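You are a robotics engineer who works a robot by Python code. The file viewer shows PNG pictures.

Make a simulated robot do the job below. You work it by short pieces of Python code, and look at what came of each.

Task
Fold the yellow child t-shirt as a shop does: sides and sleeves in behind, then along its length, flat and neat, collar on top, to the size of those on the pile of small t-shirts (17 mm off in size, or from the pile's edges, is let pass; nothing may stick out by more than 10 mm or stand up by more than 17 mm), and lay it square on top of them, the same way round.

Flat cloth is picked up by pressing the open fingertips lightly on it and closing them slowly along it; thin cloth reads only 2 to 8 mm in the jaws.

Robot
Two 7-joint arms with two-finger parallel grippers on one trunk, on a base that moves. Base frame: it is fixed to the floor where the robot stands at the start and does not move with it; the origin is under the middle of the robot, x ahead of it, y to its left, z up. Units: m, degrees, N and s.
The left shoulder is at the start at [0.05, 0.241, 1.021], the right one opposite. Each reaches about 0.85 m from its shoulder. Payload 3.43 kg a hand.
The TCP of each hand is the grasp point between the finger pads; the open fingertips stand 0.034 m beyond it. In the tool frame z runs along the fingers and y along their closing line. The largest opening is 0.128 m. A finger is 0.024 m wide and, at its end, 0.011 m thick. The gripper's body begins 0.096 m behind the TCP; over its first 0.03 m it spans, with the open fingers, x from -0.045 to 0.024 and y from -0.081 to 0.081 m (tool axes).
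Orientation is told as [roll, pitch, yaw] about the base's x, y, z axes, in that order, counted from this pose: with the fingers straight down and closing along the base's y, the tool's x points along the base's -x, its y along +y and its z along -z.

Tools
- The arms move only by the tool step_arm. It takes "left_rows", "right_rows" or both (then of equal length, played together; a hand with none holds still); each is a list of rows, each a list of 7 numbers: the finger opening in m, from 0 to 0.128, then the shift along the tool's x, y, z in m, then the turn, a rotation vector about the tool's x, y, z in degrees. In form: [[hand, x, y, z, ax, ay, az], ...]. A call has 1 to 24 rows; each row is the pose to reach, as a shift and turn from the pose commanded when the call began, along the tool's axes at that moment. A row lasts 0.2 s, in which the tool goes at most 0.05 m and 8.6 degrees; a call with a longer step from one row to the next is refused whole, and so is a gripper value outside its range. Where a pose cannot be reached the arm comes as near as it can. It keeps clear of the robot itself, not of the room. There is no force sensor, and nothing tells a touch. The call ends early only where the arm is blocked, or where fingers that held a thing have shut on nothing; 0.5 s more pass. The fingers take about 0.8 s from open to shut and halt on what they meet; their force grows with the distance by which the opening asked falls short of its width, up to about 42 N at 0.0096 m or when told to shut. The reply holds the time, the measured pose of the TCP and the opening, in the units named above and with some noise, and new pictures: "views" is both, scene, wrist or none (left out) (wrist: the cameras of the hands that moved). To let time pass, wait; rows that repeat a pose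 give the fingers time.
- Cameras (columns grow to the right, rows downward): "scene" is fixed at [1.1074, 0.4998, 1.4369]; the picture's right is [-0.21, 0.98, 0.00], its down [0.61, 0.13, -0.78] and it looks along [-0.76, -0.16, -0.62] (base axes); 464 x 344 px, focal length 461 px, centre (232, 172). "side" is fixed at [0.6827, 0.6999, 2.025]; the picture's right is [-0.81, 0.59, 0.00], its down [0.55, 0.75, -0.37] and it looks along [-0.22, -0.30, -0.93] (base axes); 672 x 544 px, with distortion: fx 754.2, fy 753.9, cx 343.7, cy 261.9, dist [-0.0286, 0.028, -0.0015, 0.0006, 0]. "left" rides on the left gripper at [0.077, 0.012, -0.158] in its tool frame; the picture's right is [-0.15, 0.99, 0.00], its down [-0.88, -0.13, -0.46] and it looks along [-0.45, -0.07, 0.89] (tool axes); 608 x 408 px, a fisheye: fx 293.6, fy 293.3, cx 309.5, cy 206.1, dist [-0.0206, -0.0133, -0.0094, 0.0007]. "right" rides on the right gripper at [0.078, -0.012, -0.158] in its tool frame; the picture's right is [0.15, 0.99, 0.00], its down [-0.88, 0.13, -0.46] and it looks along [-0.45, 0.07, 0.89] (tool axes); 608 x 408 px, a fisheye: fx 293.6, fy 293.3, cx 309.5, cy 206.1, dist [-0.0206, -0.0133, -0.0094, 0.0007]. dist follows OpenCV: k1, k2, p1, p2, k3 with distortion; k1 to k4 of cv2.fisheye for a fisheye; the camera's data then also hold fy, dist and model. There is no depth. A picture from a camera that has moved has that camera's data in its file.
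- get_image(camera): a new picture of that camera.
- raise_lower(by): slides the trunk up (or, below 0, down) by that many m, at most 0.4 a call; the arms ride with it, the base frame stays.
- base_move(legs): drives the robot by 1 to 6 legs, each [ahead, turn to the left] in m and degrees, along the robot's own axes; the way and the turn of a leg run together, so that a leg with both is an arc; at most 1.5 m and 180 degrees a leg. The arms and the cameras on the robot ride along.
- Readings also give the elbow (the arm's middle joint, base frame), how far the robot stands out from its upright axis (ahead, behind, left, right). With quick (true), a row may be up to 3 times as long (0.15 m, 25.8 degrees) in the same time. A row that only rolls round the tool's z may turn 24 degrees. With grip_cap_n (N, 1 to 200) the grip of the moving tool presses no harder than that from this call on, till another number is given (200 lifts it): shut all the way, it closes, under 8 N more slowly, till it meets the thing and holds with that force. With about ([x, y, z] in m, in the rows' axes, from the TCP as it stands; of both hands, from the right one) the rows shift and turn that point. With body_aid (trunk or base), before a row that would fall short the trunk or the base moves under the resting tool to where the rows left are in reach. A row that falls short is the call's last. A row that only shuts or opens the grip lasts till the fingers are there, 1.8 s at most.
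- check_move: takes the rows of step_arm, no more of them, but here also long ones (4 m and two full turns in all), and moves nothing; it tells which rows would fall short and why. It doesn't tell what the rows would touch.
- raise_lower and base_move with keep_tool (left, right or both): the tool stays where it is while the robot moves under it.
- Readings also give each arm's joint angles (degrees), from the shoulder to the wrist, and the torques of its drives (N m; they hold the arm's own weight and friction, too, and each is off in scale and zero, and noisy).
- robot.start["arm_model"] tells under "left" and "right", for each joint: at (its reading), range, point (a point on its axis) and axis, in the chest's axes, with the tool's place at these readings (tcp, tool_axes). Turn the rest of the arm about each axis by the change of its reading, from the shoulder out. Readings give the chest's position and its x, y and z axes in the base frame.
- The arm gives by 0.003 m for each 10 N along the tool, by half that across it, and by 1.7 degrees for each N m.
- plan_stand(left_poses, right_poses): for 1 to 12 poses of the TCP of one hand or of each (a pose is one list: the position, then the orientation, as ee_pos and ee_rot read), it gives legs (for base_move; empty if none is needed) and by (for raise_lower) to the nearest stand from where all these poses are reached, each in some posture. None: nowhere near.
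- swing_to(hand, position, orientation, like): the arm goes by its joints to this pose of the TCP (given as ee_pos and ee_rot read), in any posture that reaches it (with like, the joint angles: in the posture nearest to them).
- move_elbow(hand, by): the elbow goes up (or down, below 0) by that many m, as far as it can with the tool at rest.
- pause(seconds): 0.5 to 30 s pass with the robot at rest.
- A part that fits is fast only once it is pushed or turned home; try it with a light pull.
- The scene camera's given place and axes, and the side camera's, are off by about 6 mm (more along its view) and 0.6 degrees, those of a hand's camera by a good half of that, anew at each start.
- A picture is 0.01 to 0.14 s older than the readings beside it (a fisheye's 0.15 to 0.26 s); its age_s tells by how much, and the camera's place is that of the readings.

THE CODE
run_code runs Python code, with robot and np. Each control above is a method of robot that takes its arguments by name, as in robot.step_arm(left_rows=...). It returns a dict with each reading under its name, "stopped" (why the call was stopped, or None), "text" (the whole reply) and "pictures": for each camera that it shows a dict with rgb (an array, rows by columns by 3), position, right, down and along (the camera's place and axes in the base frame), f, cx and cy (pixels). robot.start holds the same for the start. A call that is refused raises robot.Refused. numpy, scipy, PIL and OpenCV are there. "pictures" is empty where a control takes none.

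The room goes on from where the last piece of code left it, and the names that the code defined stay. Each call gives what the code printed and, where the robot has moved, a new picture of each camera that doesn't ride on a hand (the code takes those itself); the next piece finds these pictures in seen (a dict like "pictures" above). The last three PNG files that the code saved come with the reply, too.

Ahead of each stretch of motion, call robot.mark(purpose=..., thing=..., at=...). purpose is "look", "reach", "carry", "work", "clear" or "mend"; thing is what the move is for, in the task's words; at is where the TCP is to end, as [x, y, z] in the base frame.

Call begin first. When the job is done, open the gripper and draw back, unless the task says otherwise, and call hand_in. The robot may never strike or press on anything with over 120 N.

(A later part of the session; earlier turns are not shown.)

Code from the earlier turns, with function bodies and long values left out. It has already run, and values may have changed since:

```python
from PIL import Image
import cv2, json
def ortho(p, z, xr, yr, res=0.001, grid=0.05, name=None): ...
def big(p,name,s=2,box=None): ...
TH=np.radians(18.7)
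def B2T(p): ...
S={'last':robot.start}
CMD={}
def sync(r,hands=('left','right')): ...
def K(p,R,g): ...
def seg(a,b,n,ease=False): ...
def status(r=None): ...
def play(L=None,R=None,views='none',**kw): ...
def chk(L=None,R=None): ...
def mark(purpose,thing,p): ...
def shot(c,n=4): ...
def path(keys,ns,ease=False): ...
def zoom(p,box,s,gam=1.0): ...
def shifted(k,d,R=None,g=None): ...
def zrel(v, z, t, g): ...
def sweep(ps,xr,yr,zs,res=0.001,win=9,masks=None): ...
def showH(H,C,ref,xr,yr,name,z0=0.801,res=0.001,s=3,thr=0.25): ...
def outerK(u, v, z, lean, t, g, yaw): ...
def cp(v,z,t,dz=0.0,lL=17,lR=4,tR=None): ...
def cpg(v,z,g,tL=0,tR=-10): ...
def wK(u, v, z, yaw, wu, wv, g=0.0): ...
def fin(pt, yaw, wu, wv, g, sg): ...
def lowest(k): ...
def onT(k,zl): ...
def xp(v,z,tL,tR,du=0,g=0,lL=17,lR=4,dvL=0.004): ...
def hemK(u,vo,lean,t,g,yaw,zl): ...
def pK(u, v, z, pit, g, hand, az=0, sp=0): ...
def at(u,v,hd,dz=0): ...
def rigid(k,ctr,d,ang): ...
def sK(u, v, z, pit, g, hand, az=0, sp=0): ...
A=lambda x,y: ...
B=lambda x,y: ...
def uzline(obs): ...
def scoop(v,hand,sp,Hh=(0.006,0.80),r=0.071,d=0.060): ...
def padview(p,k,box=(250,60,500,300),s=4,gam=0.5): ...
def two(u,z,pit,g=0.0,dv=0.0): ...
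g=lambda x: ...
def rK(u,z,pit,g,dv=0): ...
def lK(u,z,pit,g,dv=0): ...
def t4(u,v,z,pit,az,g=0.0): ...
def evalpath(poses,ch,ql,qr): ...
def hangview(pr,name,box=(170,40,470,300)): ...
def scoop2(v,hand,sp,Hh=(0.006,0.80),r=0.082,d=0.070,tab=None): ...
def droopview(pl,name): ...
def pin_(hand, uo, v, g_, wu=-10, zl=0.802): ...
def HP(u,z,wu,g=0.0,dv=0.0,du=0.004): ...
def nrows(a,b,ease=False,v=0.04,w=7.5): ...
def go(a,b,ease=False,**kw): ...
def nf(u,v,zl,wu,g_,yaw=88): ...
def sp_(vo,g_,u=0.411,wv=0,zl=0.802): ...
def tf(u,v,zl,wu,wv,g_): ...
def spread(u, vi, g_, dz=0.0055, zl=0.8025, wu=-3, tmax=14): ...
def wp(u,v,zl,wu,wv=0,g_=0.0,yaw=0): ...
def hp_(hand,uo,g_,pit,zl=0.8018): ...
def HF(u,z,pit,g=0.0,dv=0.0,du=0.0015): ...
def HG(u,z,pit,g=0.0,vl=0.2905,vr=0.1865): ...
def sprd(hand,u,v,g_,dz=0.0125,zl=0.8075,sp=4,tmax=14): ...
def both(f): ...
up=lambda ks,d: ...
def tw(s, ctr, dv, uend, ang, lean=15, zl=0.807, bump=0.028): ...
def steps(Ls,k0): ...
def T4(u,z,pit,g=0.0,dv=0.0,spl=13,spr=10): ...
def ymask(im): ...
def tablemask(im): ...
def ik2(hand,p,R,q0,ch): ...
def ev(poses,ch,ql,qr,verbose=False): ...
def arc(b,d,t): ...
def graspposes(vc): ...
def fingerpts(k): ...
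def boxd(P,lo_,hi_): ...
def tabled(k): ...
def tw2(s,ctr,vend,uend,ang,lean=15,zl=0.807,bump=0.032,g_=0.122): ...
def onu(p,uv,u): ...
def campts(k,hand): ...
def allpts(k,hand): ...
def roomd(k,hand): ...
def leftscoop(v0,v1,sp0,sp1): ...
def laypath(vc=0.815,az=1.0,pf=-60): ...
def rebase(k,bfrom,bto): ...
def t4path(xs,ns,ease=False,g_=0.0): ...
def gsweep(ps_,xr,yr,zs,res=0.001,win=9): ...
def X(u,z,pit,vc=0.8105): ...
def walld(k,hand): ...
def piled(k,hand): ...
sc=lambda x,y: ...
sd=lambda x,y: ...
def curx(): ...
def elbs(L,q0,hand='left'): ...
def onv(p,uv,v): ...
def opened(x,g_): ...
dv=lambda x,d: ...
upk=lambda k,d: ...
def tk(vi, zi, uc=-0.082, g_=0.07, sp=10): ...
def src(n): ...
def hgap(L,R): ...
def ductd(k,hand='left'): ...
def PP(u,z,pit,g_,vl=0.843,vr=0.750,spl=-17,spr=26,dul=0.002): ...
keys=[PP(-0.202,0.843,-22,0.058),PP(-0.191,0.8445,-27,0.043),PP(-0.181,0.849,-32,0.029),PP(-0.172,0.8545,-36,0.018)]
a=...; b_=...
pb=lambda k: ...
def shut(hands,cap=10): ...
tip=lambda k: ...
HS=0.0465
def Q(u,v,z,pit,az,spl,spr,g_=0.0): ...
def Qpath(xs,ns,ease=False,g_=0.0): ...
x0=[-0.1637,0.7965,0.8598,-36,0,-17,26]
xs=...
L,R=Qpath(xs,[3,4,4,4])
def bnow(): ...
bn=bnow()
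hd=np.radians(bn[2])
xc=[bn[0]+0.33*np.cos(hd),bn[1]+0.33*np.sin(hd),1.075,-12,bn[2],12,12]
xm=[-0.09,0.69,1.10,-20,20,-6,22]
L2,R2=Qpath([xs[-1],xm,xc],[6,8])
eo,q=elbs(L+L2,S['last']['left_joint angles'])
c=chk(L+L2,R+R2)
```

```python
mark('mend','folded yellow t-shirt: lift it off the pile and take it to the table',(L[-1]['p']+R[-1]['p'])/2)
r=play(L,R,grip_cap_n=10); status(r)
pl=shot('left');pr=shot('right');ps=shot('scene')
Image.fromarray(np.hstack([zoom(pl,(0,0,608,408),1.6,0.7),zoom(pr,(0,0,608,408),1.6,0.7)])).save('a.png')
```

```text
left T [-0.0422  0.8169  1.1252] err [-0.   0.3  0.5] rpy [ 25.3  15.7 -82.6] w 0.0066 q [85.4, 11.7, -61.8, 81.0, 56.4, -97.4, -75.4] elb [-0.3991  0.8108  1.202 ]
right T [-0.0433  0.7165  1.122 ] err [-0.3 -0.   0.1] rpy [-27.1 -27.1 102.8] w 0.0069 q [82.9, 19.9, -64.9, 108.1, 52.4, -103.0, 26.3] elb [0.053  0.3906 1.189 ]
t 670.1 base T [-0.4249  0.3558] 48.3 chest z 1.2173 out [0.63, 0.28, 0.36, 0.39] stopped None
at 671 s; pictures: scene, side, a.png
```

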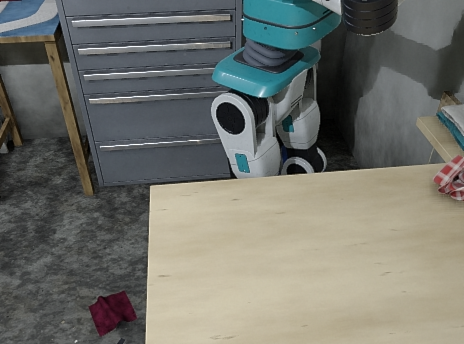

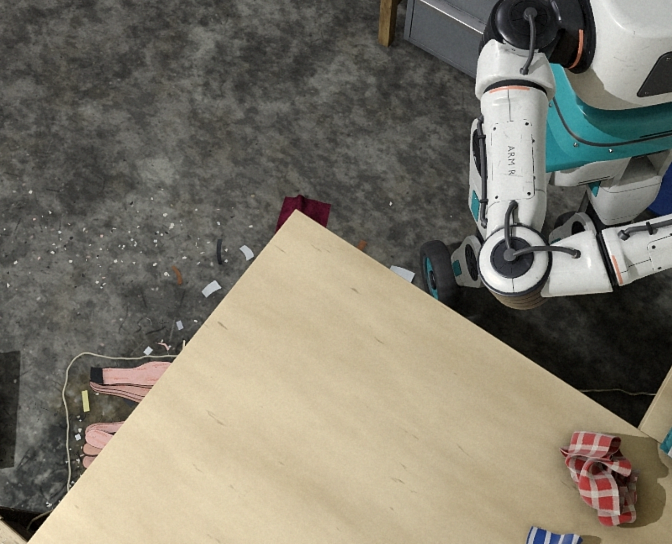

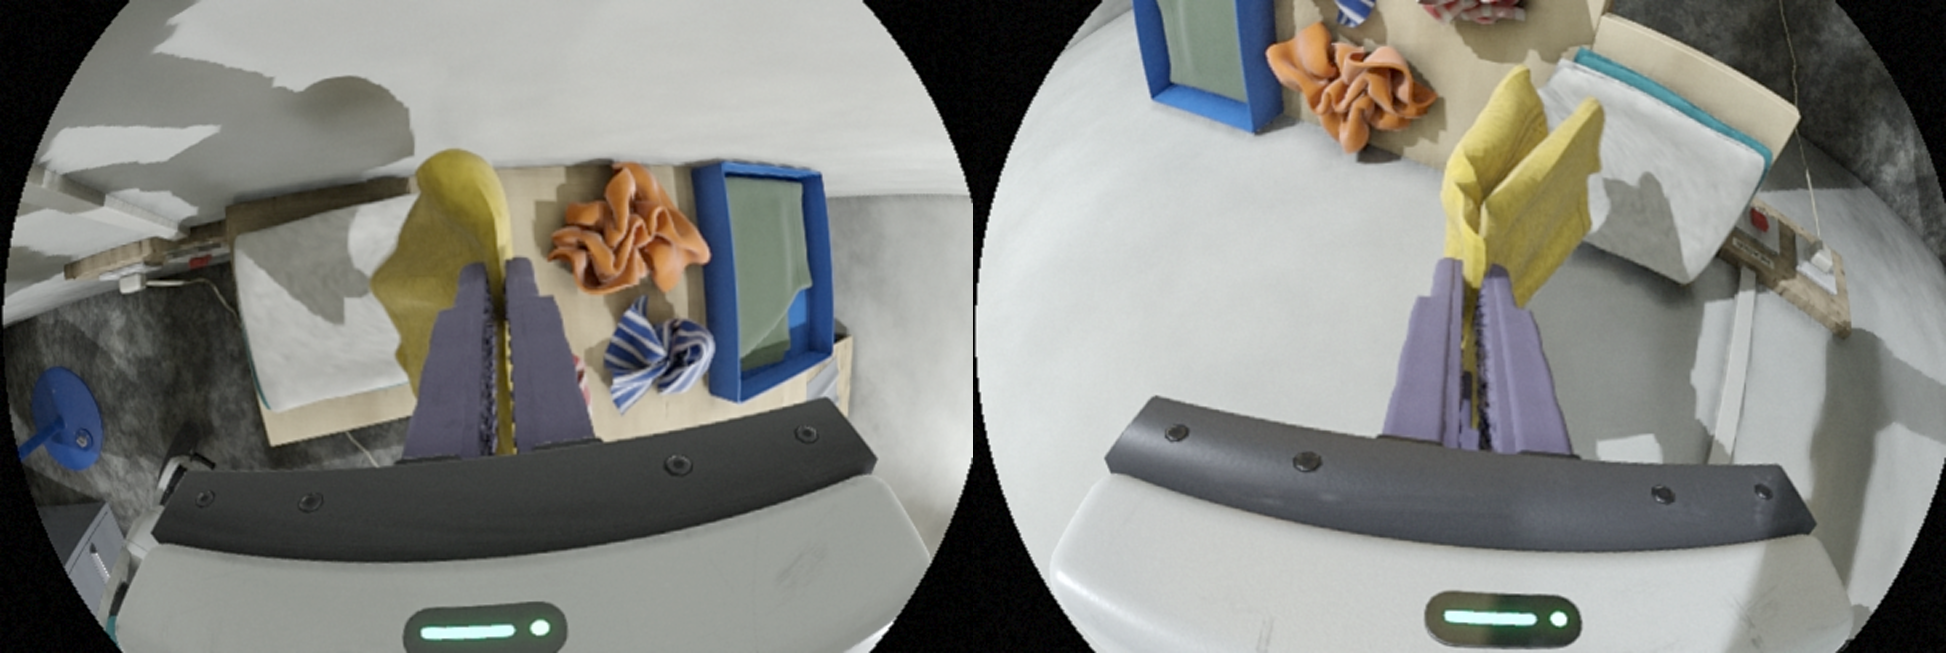

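```python
bn=bnow(); hd=np.radians(bn[2])
xc=[bn[0]+0.36*np.cos(hd)+0.02*np.sin(hd),bn[1]+0.36*np.sin(hd)-0.02*np.cos(hd),1.075,-14,bn[2]-14,6,16]
xm=[-0.085,0.69,1.098,-20,16,-7,24]
L2,R2=Qpath([xs[-1],xm,xc],[5,6])
print(xc,steps(L2,CMD['left']),steps(R2,CMD['right']),'gap',hgap(L2,R2))
eo,q=elbs(L2,S['last']['left_joint angles']); print(eo[-1],np.round(q))
c=chk(L2,R2)
b1=arc(bn,-0.06,-48.3); b2=arc(b1,0.185,0); print(b1,b2)
el=np.array(eo[-1])
print([np.round(rebase(K(el,np.eye(3),0),bn,arc(bn,-0.06*s,-48.3*s))['p'],3).tolist() for s in np.linspace(0.01,1,6)])
print(rebase(K([xc[0],xc[1],xc[2]],np.eye(3),0),bn,b2)['p'])
if 'every row is in reach' in c['text'] and eo[-1][1]<0.845:
    mark('mend','folded yellow t-shirt: take it to the table',[0.07,0.32,1.11])
    r=play(L2,R2,grip_cap_n=10); status(r)
    if not r['stopped'] and B2T(r['left_elbow'])[1]<0.845:
        r=robot.base_move(legs=[[-0.06,-48.3],[0.185,0]]); sync(r); CMD['left']['g']=0.0; CMD['right']['g']=0.0; status(r)
    pl=shot('left');pr=shot('right');ps=shot('scene')
    Image.fromarray(np.hstack([zoom(pl,(0,0,608,408),1.6,0.7),zoom(pr,(0,0,608,408),1.6,0.7)])).save('a.png'); big(ps,'b.png',3)
```

```text
[np.float64(-0.170534049652717), np.float64(0.6113136332376167), 1.075, -14, np.float64(34.3), 6, 16] (np.float64(0.022182474442766418), np.float64(3.4185258512893837)) (np.float64(0.019421663864548716), np.float64(3.169093422877271)) gap 0.03203967066667793
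[-0.47, 0.843, 1.258] [ 97.  26. -73. 120.  93. -96. -10.]
every row is in reach
(np.float64(-0.4780916250339604), np.float64(0.33200130490995494), np.float64(0.0)) (np.float64(-0.2930916250339604), np.float64(0.33200130490995494), np.float64(0.0))
[[-0.466, 0.843, 1.258], [-0.393, 0.835, 1.258], [-0.323, 0.815, 1.258], [-0.257, 0.783, 1.258], [-0.197, 0.741, 1.258], [-0.144, 0.69, 1.258]]
[0.0669 0.312  1.075 ]
left T [-0.2042  0.6479  1.1071] err [ 0.5 -0.8 -0.7] rpy [ 14.5  -5.7 -57.2] w 0.0063 q [94.8, 25.6, -70.8, 120.8, 91.3, -98.1, -9.3] elb [-0.4654  0.8427  1.248 ]
right T [-0.147   0.5598  1.1067] err [-0.6 -0.4 -0. ] rpy [-14.3 -15.7 127.9] w 0.0069 q [90.4, 33.7, -64.3, 134.0, 89.4, -98.9, 20.9] elb [0.0853 0.3237 1.228 ]
t 673.8 base T [-0.4249  0.3558] 48.3 chest z 1.217 out [0.41, 0.28, 0.42, 0.47] stopped None
left T [0.0709 0.3587 1.107 ] err [0. 0. 0.] rpy [  14.1   -5.7 -105.5] w 0.0063 q [94.8, 25.5, -70.8, 120.4, 91.6, -98.2, -9.4] elb [0.0424 0.6835 1.248 ]
right T [0.0426 0.258  1.1064] err [0. 0. 0.] rpy [-14.5 -15.6  79.7] w 0.0069 q [90.4, 33.6, -64.4, 134.0, 89.2, -99.0, 20.7] elb [ 0.019  -0.0719  1.228 ]
t 677.8 base T [-0.2942  0.3278] -0.4 chest z 1.2169 out [0.42, 0.28, 0.42, 0.47] stopped None
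at 678 s; pictures: scene, side, a.png, b.png
```

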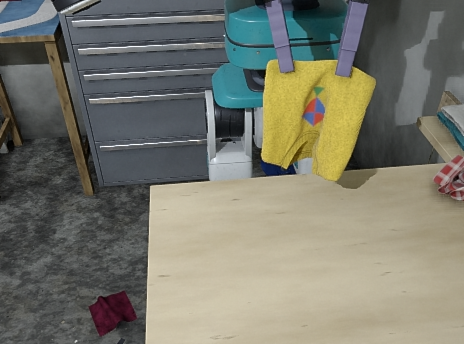

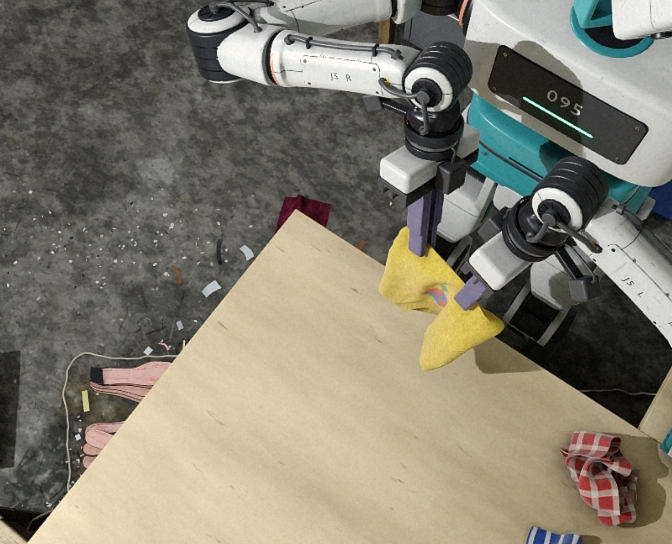

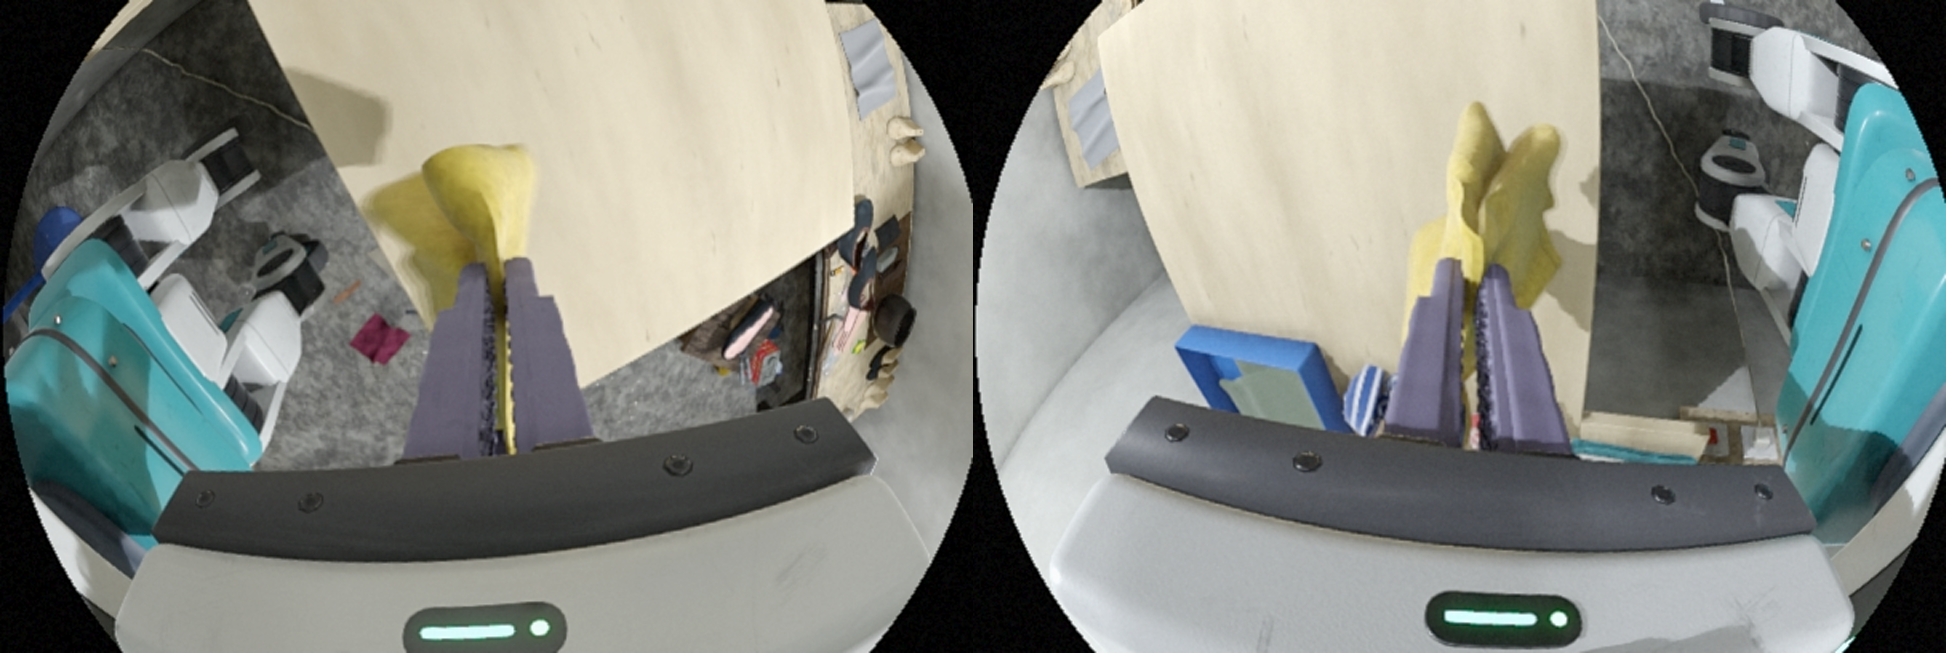

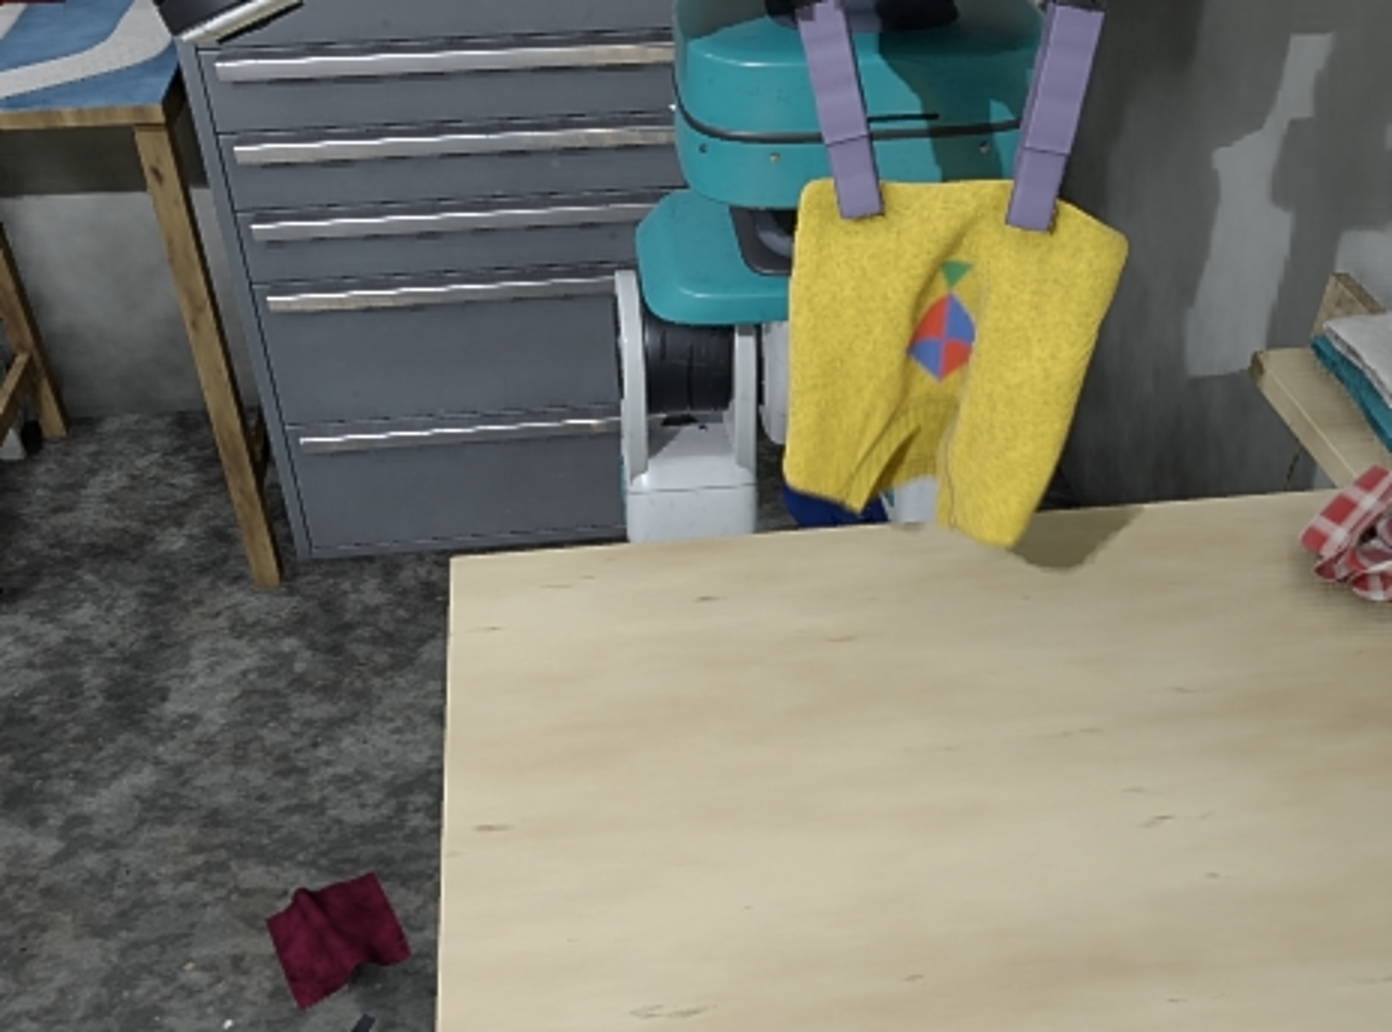

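```python
tl,tr=tip(CMD['left']),tip(CMD['right']); cc=(tl+tr)/2; print(cc)
x0=[cc[0],cc[1],cc[2],-14,-14.4,6,16]
VS=0.315
xs=[x0,[0.028,VS,1.025,-12,-2,-12,24],[0.055,VS,0.975,-7,0,-14,25],[0.12,VS,0.915,3,0,-14,25],[0.19,VS,0.862,13,0,-14,25],[0.248,VS,0.822,22,0,-14,25]]
L,R=Qpath(xs,[5,3,4,4,5])
print(steps(L,CMD['left']),steps(R,CMD['right']),'gap',hgap(L,R))
eo,q=elbs(L,S['last']['left_joint angles']); print(eo[-1],np.round(q)); print(elbs(R,S['last']['right_joint angles'],'right')[1].round())
c=chk(L,R)
```

```text
[0.0652 0.3093 1.0744]
(np.float64(0.02325883154134393), np.float64(4.838027113640976)) (np.float64(0.023172055726804978), np.float64(3.272482463924596)) gap 0.025908680802065223
[0.031, 0.442, 1.148] [  77.  -20. -104.    7.   95.  -97.  -64.]
[ 73.  -3. -71.   8.  96. -92. -78.]
left hand would fall short: row 19, 20, 21 (row 19: the arm is stretched; short by 0.017 m and 2.0 degrees; no clear posture reaches the last pose from here; it does with the base 0.1 m ahead and 0.0 to the left and the trunk moved by -0.15; it does with the tool turned by [7.0, -28.0, -7.0] degrees about the base axes; with body_aid the robot looks for a place from which the rows are in reach)
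at 680 s; pictures: scene, side
```

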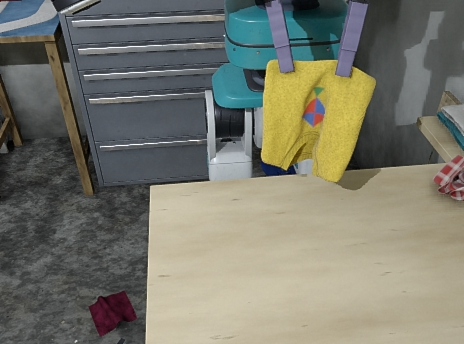

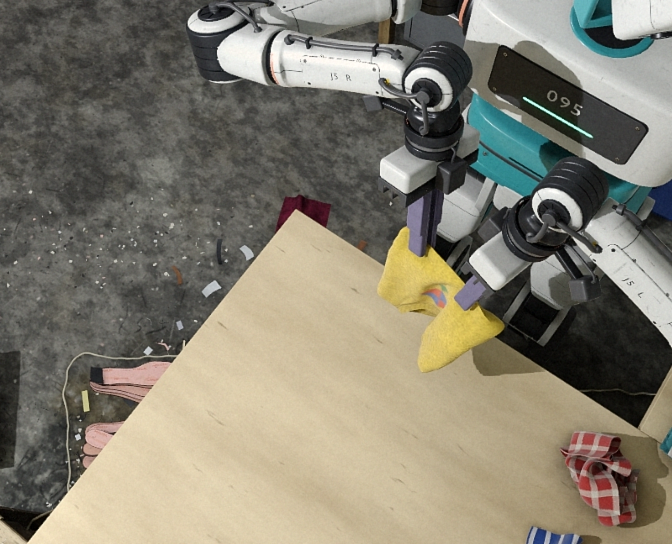

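```python
xs=[x0,[0.028,VS,1.025,-12,-2,-12,24],[0.05,VS,0.975,-6,0,-14,25],[0.075,VS,0.915,6,0,-14,25]]
L,R=Qpath(xs,[5,3,4])
c=chk(L,R)
if 'every row is in reach' in c['text']:
    mark('mend','folded yellow t-shirt: lay it face down on the table',[0.26,VS,0.855])
    r=play(L,R,grip_cap_n=10)
    if not r['stopped']:
        r=robot.base_move(legs=[[0.085,0]]); sync(r); CMD['left']['g']=0.0; CMD['right']['g']=0.0
    status(r)
    ps=shot('scene');pd=shot('side'); big(ps,'a.png',5,(210,60,430,260)); big(pd,'b.png',4,(280,160,540,420))
```

```text
every row is in reach
left T [0.1634 0.3524 0.9477] err [0. 0. 0.] rpy [ -6.2  13.9 -91.5] w 0.0063 q [92.1, 8.1, -99.8, 94.5, 96.4, -94.7, -4.4] elb [0.1498 0.5891 1.225 ]
right T [0.1605 0.2528 0.9462] err [0. 0. 0.] rpy [  6.6 -25.   87. ] w 0.0069 q [63.6, 43.2, -70.2, 115.8, 88.1, -77.7, -21.5] elb [ 0.0507 -0.1153  1.117 ]
t 684.6 base T [-0.2144  0.3281] -0.5 chest z 1.2175 out [0.46, 0.28, 0.32, 0.51] stopped None
at 685 s; pictures: scene, side, a.png, b.png
```

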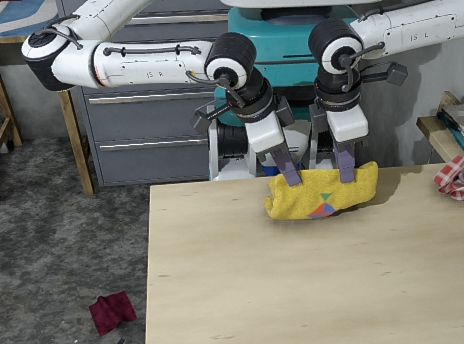

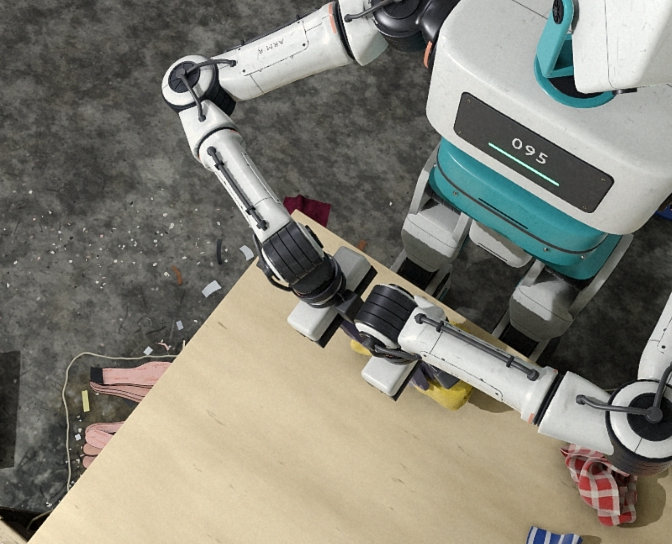

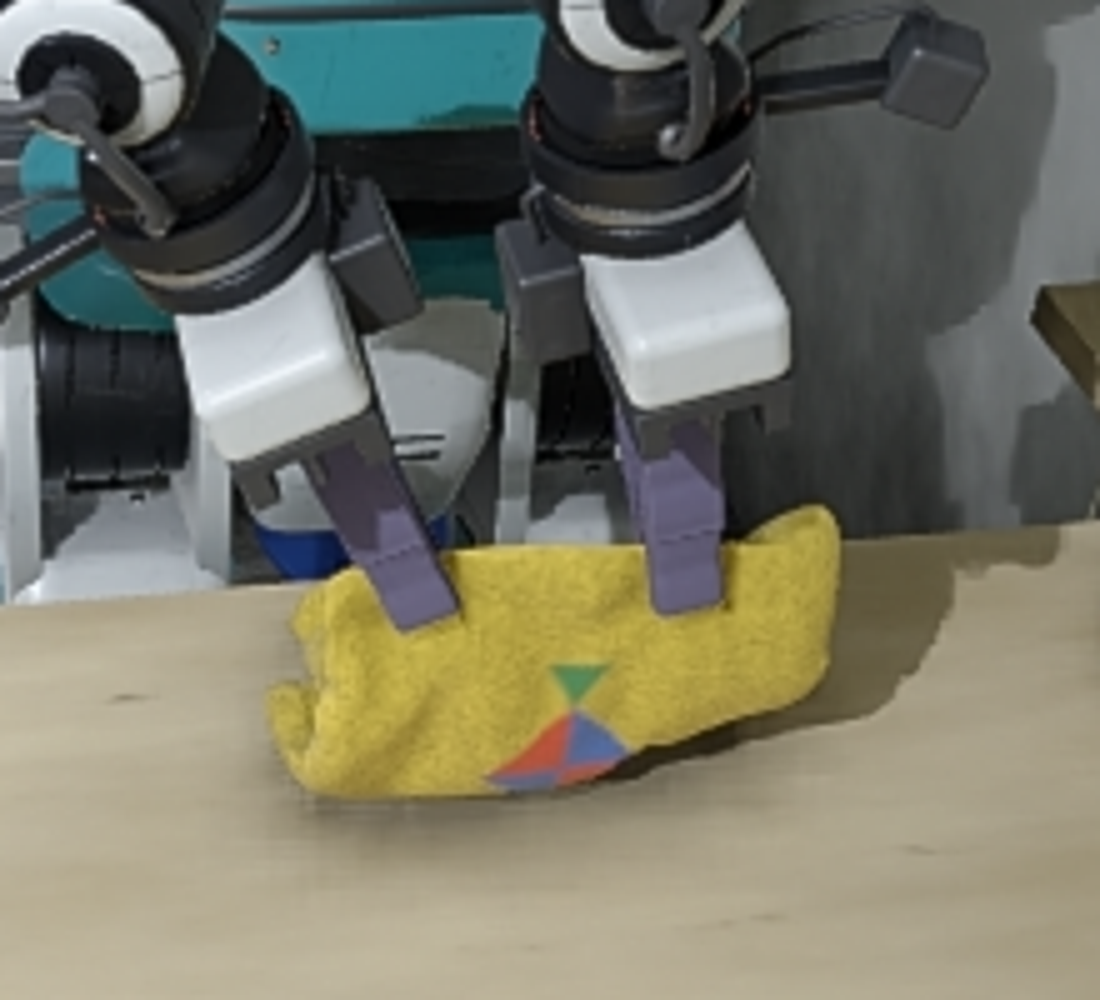

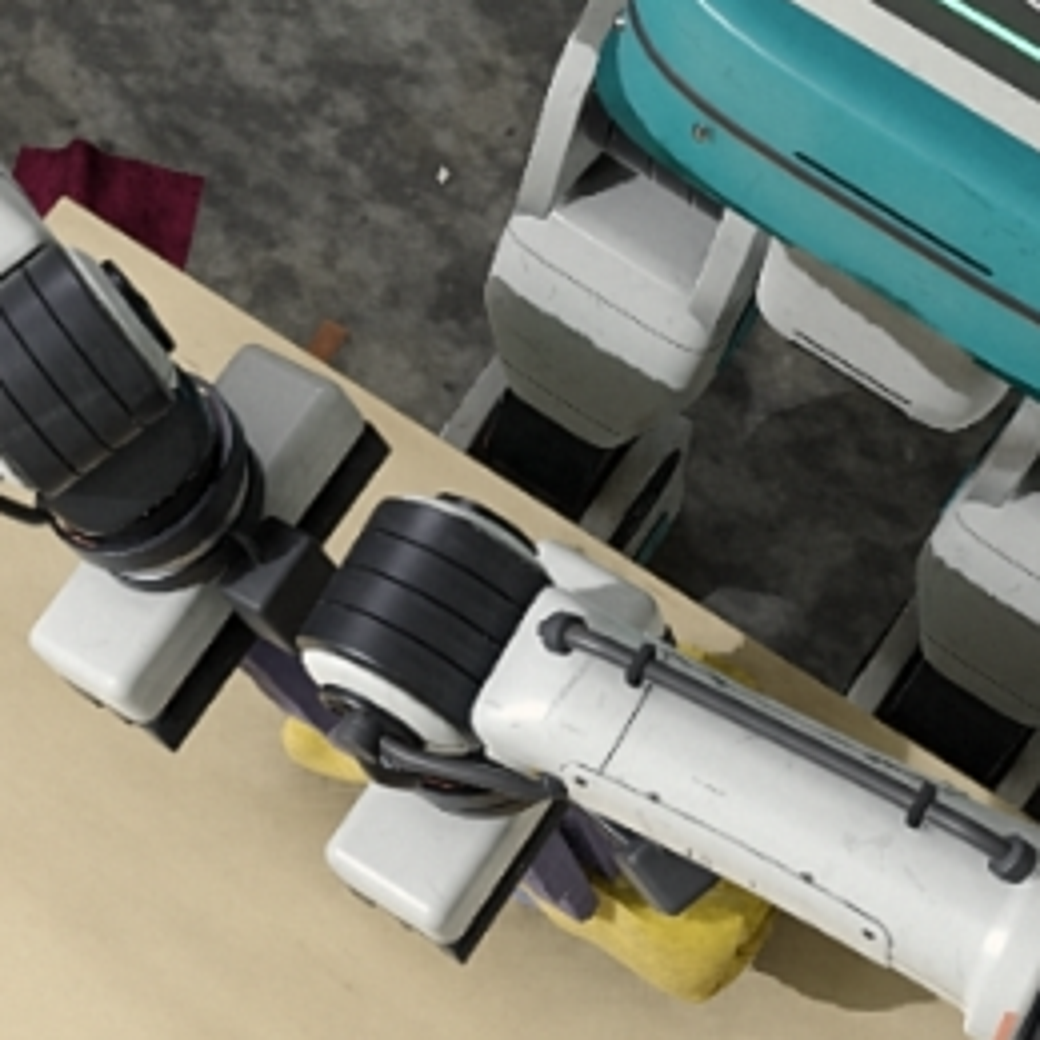

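```python
pl=shot('left');pr=shot('right')
Image.fromarray(np.hstack([zoom(pl,(120,20,480,320),2.7,0.7),zoom(pr,(130,20,490,320),2.7,0.7)])).save('a.png')
xr=(-0.02,0.26); yr=(0.14,0.48)
Image.fromarray(g(np.hstack([ortho(p_,0.81,xr,yr,res=0.0006,grid=0.05) for p_ in (pl,pr,ps)]))).save('b.png')
```

```text
at 688 s; pictures: a.png, b.png
```

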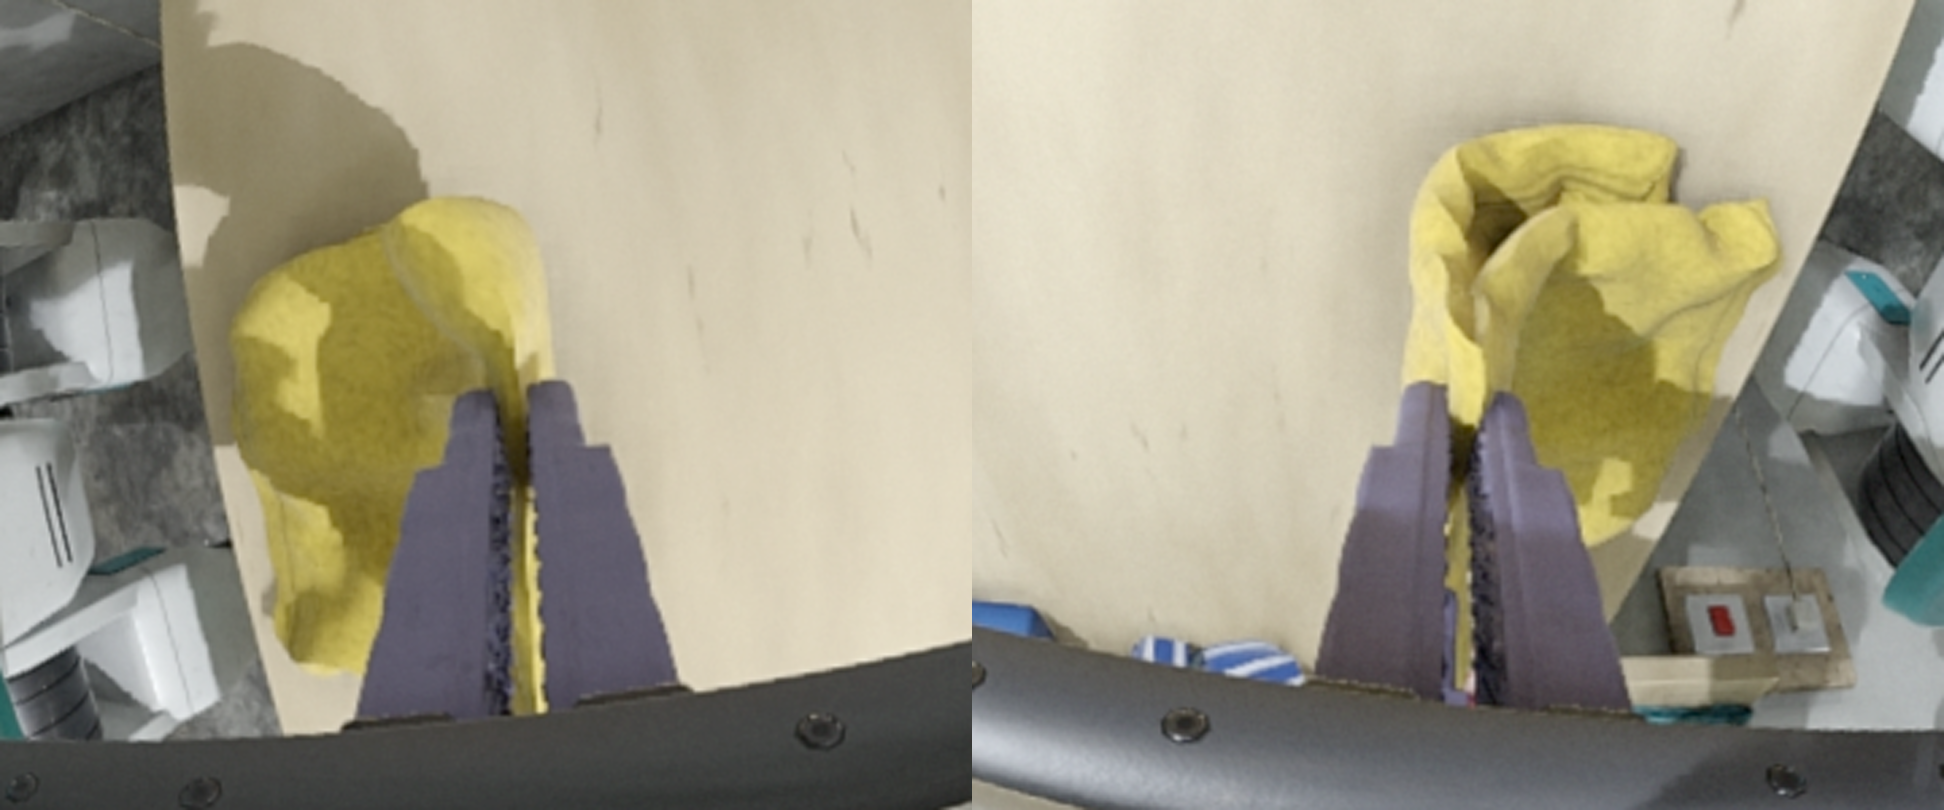

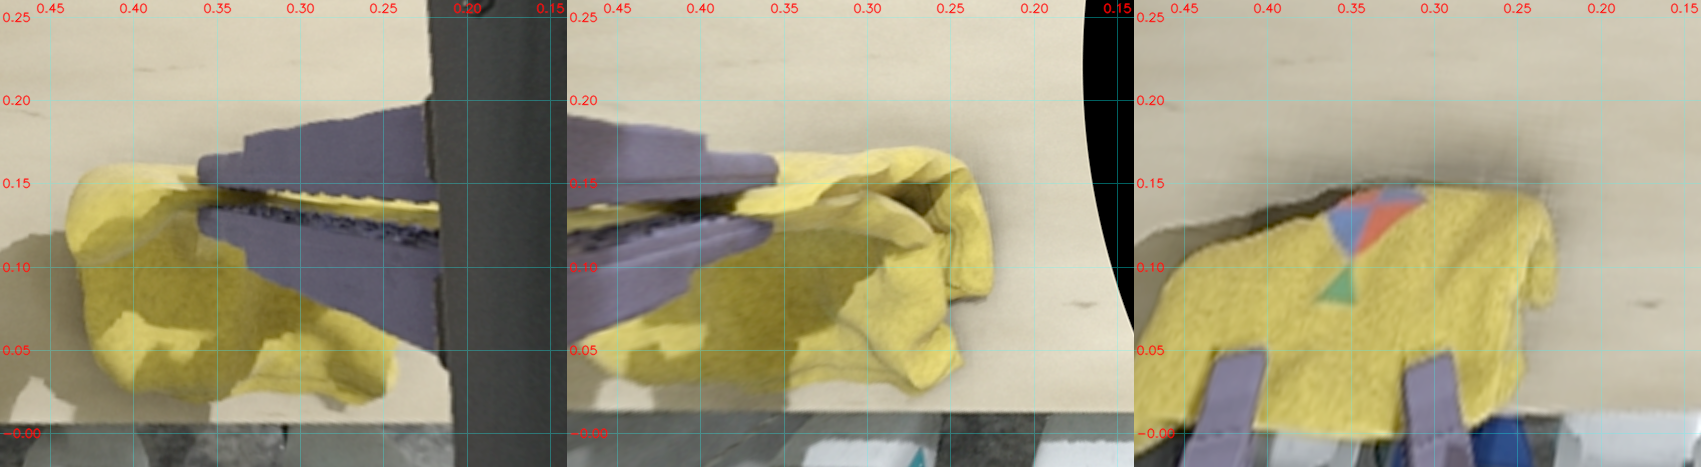

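```python
tl,tr=tip(CMD['left']),tip(CMD['right']); cc=(tl+tr)/2; print(cc)
xs=[[cc[0],cc[1],cc[2],6,-0.5,-14,25],[0.212,VS,0.868,14,0,-14,25],[0.265,VS,0.824,23,0,-14,25]]
L,R=Qpath(xs,[4,5])
n=np.array([-np.cos(np.radians(23)),0,np.sin(np.radians(23))])
k1=(shifted(L[-1],n*0.009,g=0.034),shifted(R[-1],n*0.009,g=0.034))
k2=Q(0.272,VS,0.85,18,0,-12,23,0.045); k3=Q(0.27,VS,0.895,8,0,-4,16,0.045)
hl=pK(0.13,0.41,0.915,-6,0.045,'left',0,10); hr=pK(0.13,0.22,0.915,-6,0.045,'right',0,10)
L2=[];R2=[];a,b_=L[-1],R[-1]
for (l,r_),n_ in zip([k1,k2,k3,(hl,hr)],[3,2,3,6]):
    L2+=seg(a,l,n_);R2+=seg(b_,r_,n_);a,b_=l,r_
print(steps(L+L2,CMD['left']),steps(R+R2,CMD['right']),'gap',hgap(L+L2,R+R2),min(lowest(k) for k in L+R+L2+R2))
c=chk(L+L2,R+R2)
if 'every row is in reach' in c['text']:
    r=play(L,R,grip_cap_n=10)
    if not r['stopped']:
        mark('mend','folded yellow t-shirt: let go and move to the hem corners',(hl['p']+hr['p'])/2)
        r=play(L2,R2,grip_cap_n=200)
    status(r)
    ps=shot('scene');pd=shot('side');pl=shot('left');pr=shot('right')
    xr=(-0.01,0.32); yr=(0.17,0.47)
    Image.fromarray(g(np.hstack([ortho(p_,0.815,xr,yr,res=0.00047,grid=0.05) for p_ in (pl,pr,ps)]))).save('a.png')
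    H,C=sweep([pd,ps,pl,pr],xr,yr,np.arange(0.798,0.865,0.002),win=11); showH(H,C,pl,xr,yr,'b.png',thr=0.15,s=3)
```

```text
[0.1587 0.3139 0.9152]
(np.float64(0.0268114790501875), np.float64(4.266632839693708)) (np.float64(0.02586797391200184), np.float64(4.067151889745408)) gap 0.026059835509981123 0.8119078426256243
left hand would fall short: row 9 (row 9: the arm would meet the robot's body; short by 0.004 m and 0.0 degrees; another posture of the arm reaches the last pose; with body_aid the robot looks for a place from which the rows are in reach)
at 689 s; pictures: scene, side
```

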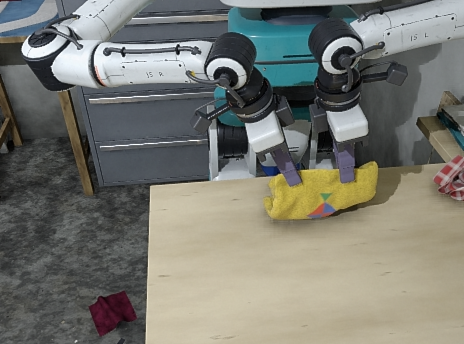

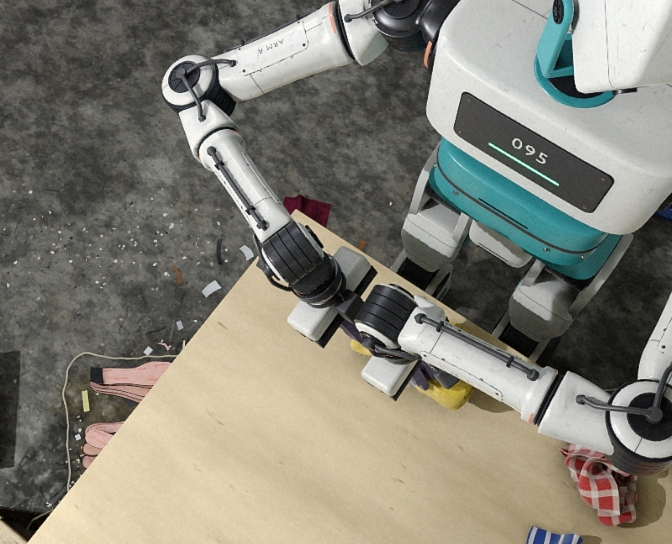

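```python
xs=[[cc[0],cc[1],cc[2],6,-0.5,-14,25],[0.212,VS,0.868,12,0,-13,25],[0.265,VS,0.824,17,0,-11,24]]
L,R=Qpath(xs,[4,5])
n=np.array([-np.cos(np.radians(17)),0,np.sin(np.radians(17))])
k1=(shifted(L[-1],n*0.009,g=0.034),shifted(R[-1],n*0.009,g=0.034))
k2=Q(0.268,VS,0.85,13,0,-9,22,0.045); k3=Q(0.265,VS,0.895,6,0,-3,16,0.045)
L2=[];R2=[];a,b_=L[-1],R[-1]
for (l,r_),n_ in zip([k1,k2,k3,(hl,hr)],[3,2,3,6]):
    L2+=seg(a,l,n_);R2+=seg(b_,r_,n_);a,b_=l,r_
print(steps(L+L2,CMD['left']),steps(R+R2,CMD['right']),'gap',hgap(L+L2,R+R2),min(lowest(k) for k in L+R+L2+R2))
c=chk(L+L2,R+R2)
def look(xr,yr,z=0.815,res=0.00047,cams=('left','right','scene'),hs=True,zmax=0.865):
    global ps,pd,pl,pr
    ps=shot('scene');pd=shot('side');pl=shot('left');pr=shot('right'); D=dict(left=pl,right=pr,scene=ps,side=pd)
    im=g(np.hstack([ortho(D[c_],z,xr,yr,res=res,grid=0.05) for c_ in cams]))
    if im.shape[1]>1950: im=cv2.resize(im,None,fx=1950/im.shape[1],fy=1950/im.shape[1],interpolation=cv2.INTER_AREA)
    Image.fromarray(im).save('a.png')
    if hs:
        H,C=sweep([pd,ps,pl,pr],xr,yr,np.arange(0.798,zmax,0.002),win=11); showH(H,C,D[cams[0]],xr,yr,'b.png',thr=0.15,s=3 if xr[1]-xr[0]<0.4 else 2)
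if 'every row is in reach' in c['text']:
    r=play(L,R,grip_cap_n=10)
    if not r['stopped']:
        mark('mend','folded yellow t-shirt: let go and move to the hem corners',(hl['p']+hr['p'])/2)
        r=play(L2,R2,grip_cap_n=200)
    status(r)
    look((-0.01,0.32),(0.17,0.47))
```

```text
(np.float64(0.025820503302196544), np.float64(3.072371539944242)) (np.float64(0.02489856638262584), np.float64(3.072371539944245)) gap 0.026762252371905135 0.813777367375894
every row is in reach
left T [0.1265 0.4152 0.9484] err [-0.  -0.7  0.1] rpy [  6.   -9.9 -90.8] w 0.0446 q [90.0, 41.1, -98.3, 131.4, 78.1, -74.0, 2.1] elb [0.0886 0.7544 1.214 ]
right T [0.1265 0.2136 0.9478] err [-0.  -0.5 -0.5] rpy [ -6.5 -10.2  90.9] w 0.0449 q [70.0, 45.2, -77.7, 132.8, 72.9, -87.1, -5.8] elb [ 0.0535 -0.1226  1.142 ]
t 695.1 base T [-0.214   0.3281] -0.5 chest z 1.217 out [0.39, 0.28, 0.49, 0.51] stopped None
at 695 s; pictures: scene, side, a.png, b.png
```

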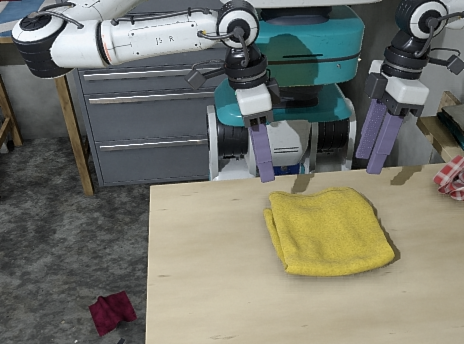

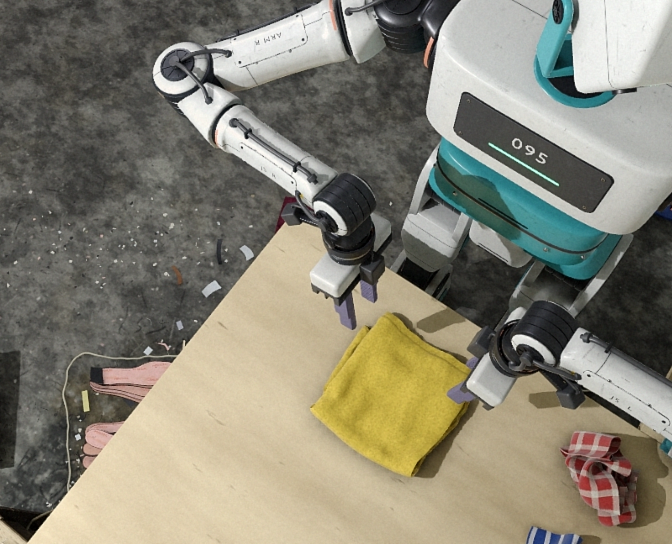

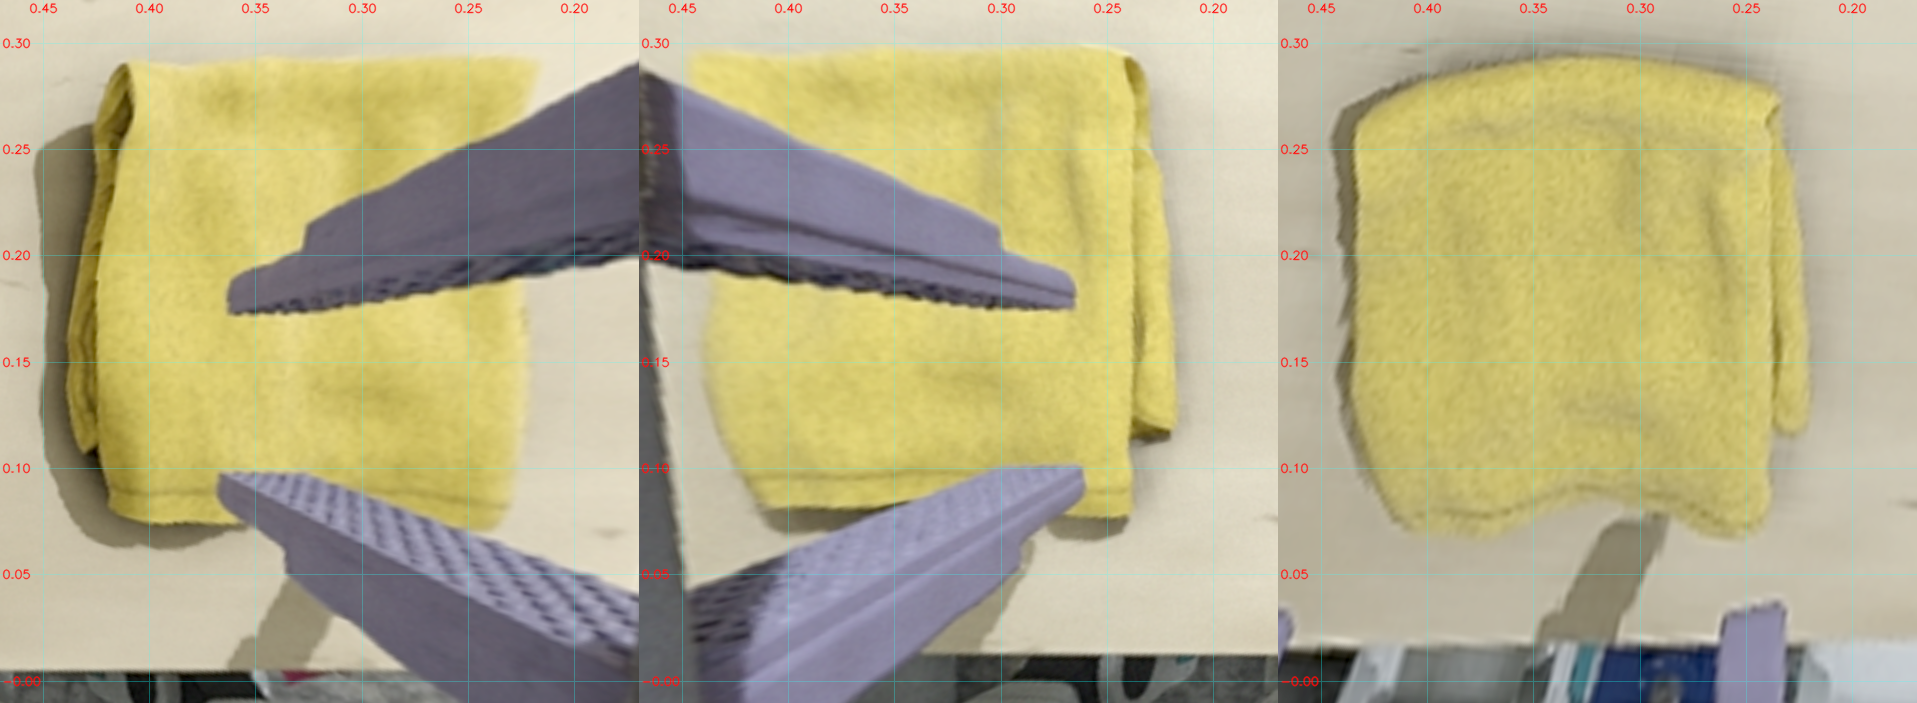

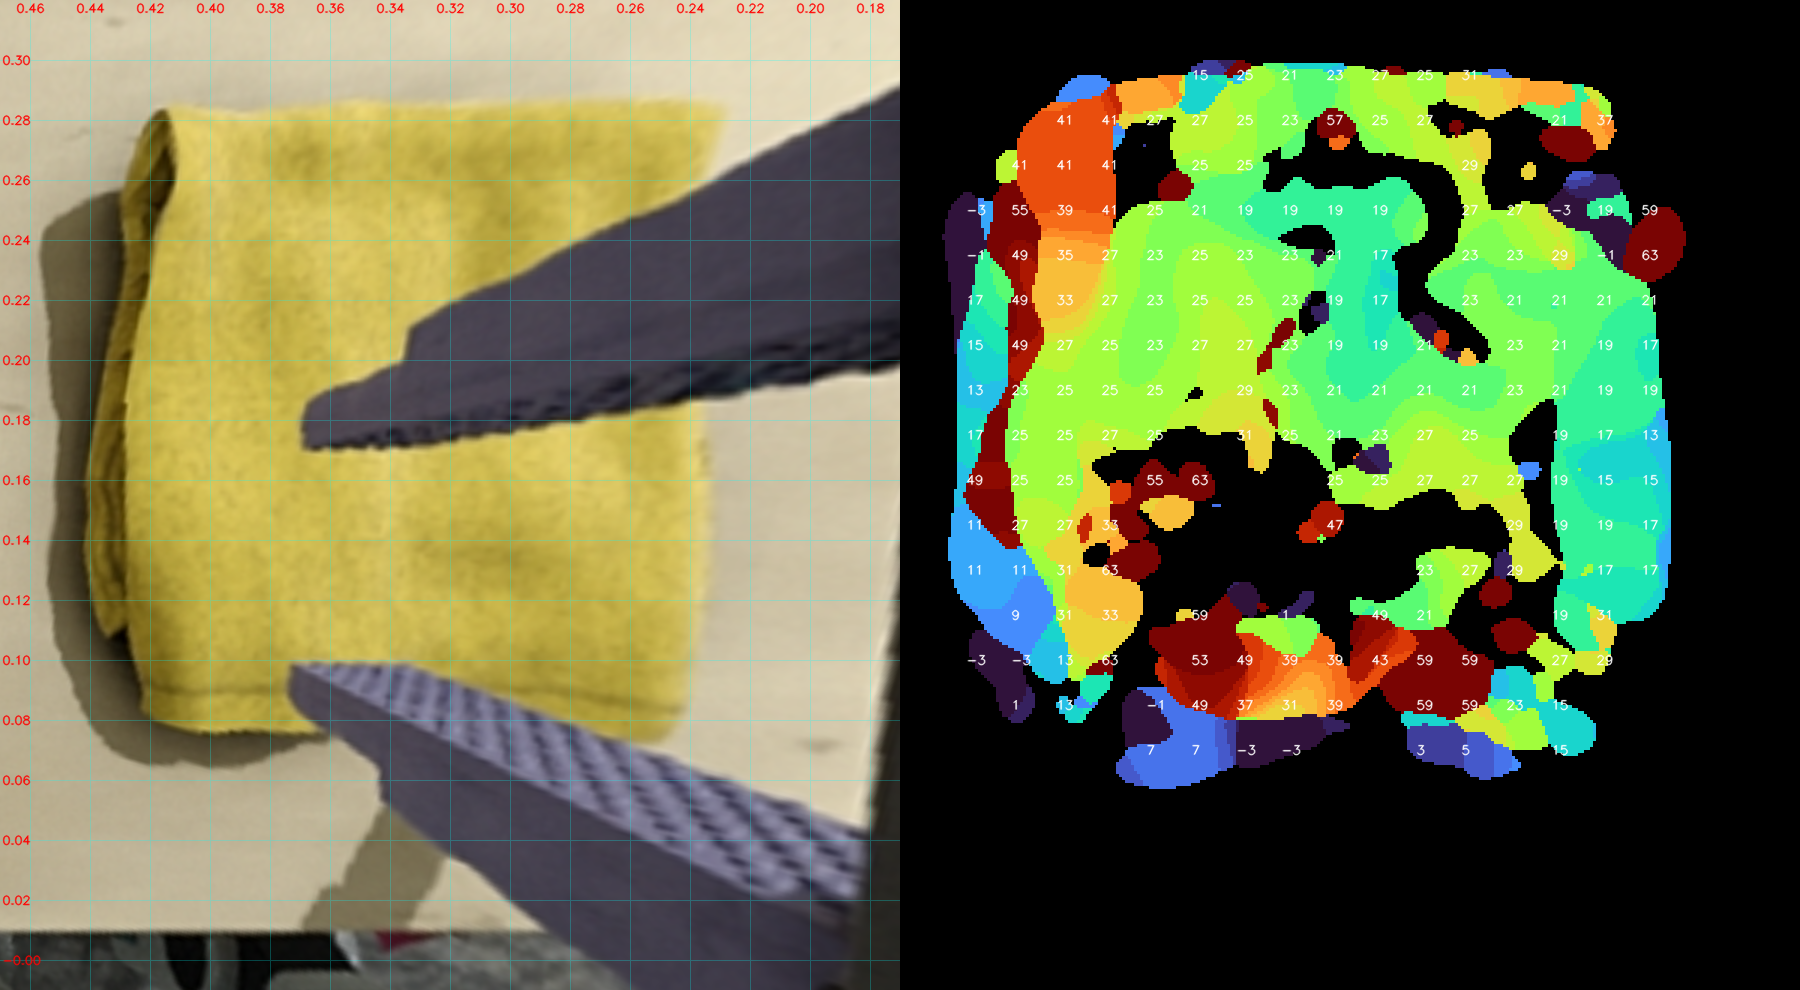

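```python
Image.fromarray(np.hstack([zoom(pl,(170,110,430,320),3.7,0.8),zoom(pr,(190,110,450,320),3.7,0.8)])).save('a.png')
big(pd,'b.png',6,(295,300,485,490))
print(pl['position'],pr['position'],pd['position'],ps['position'])
```

```text
[0.1198 0.5176 1.092 ] [0.1246 0.1136 1.0928] [0.4336 0.4115 2.0216] [0.7706 0.0899 1.4369]
at 695 s; pictures: a.png, b.png
```

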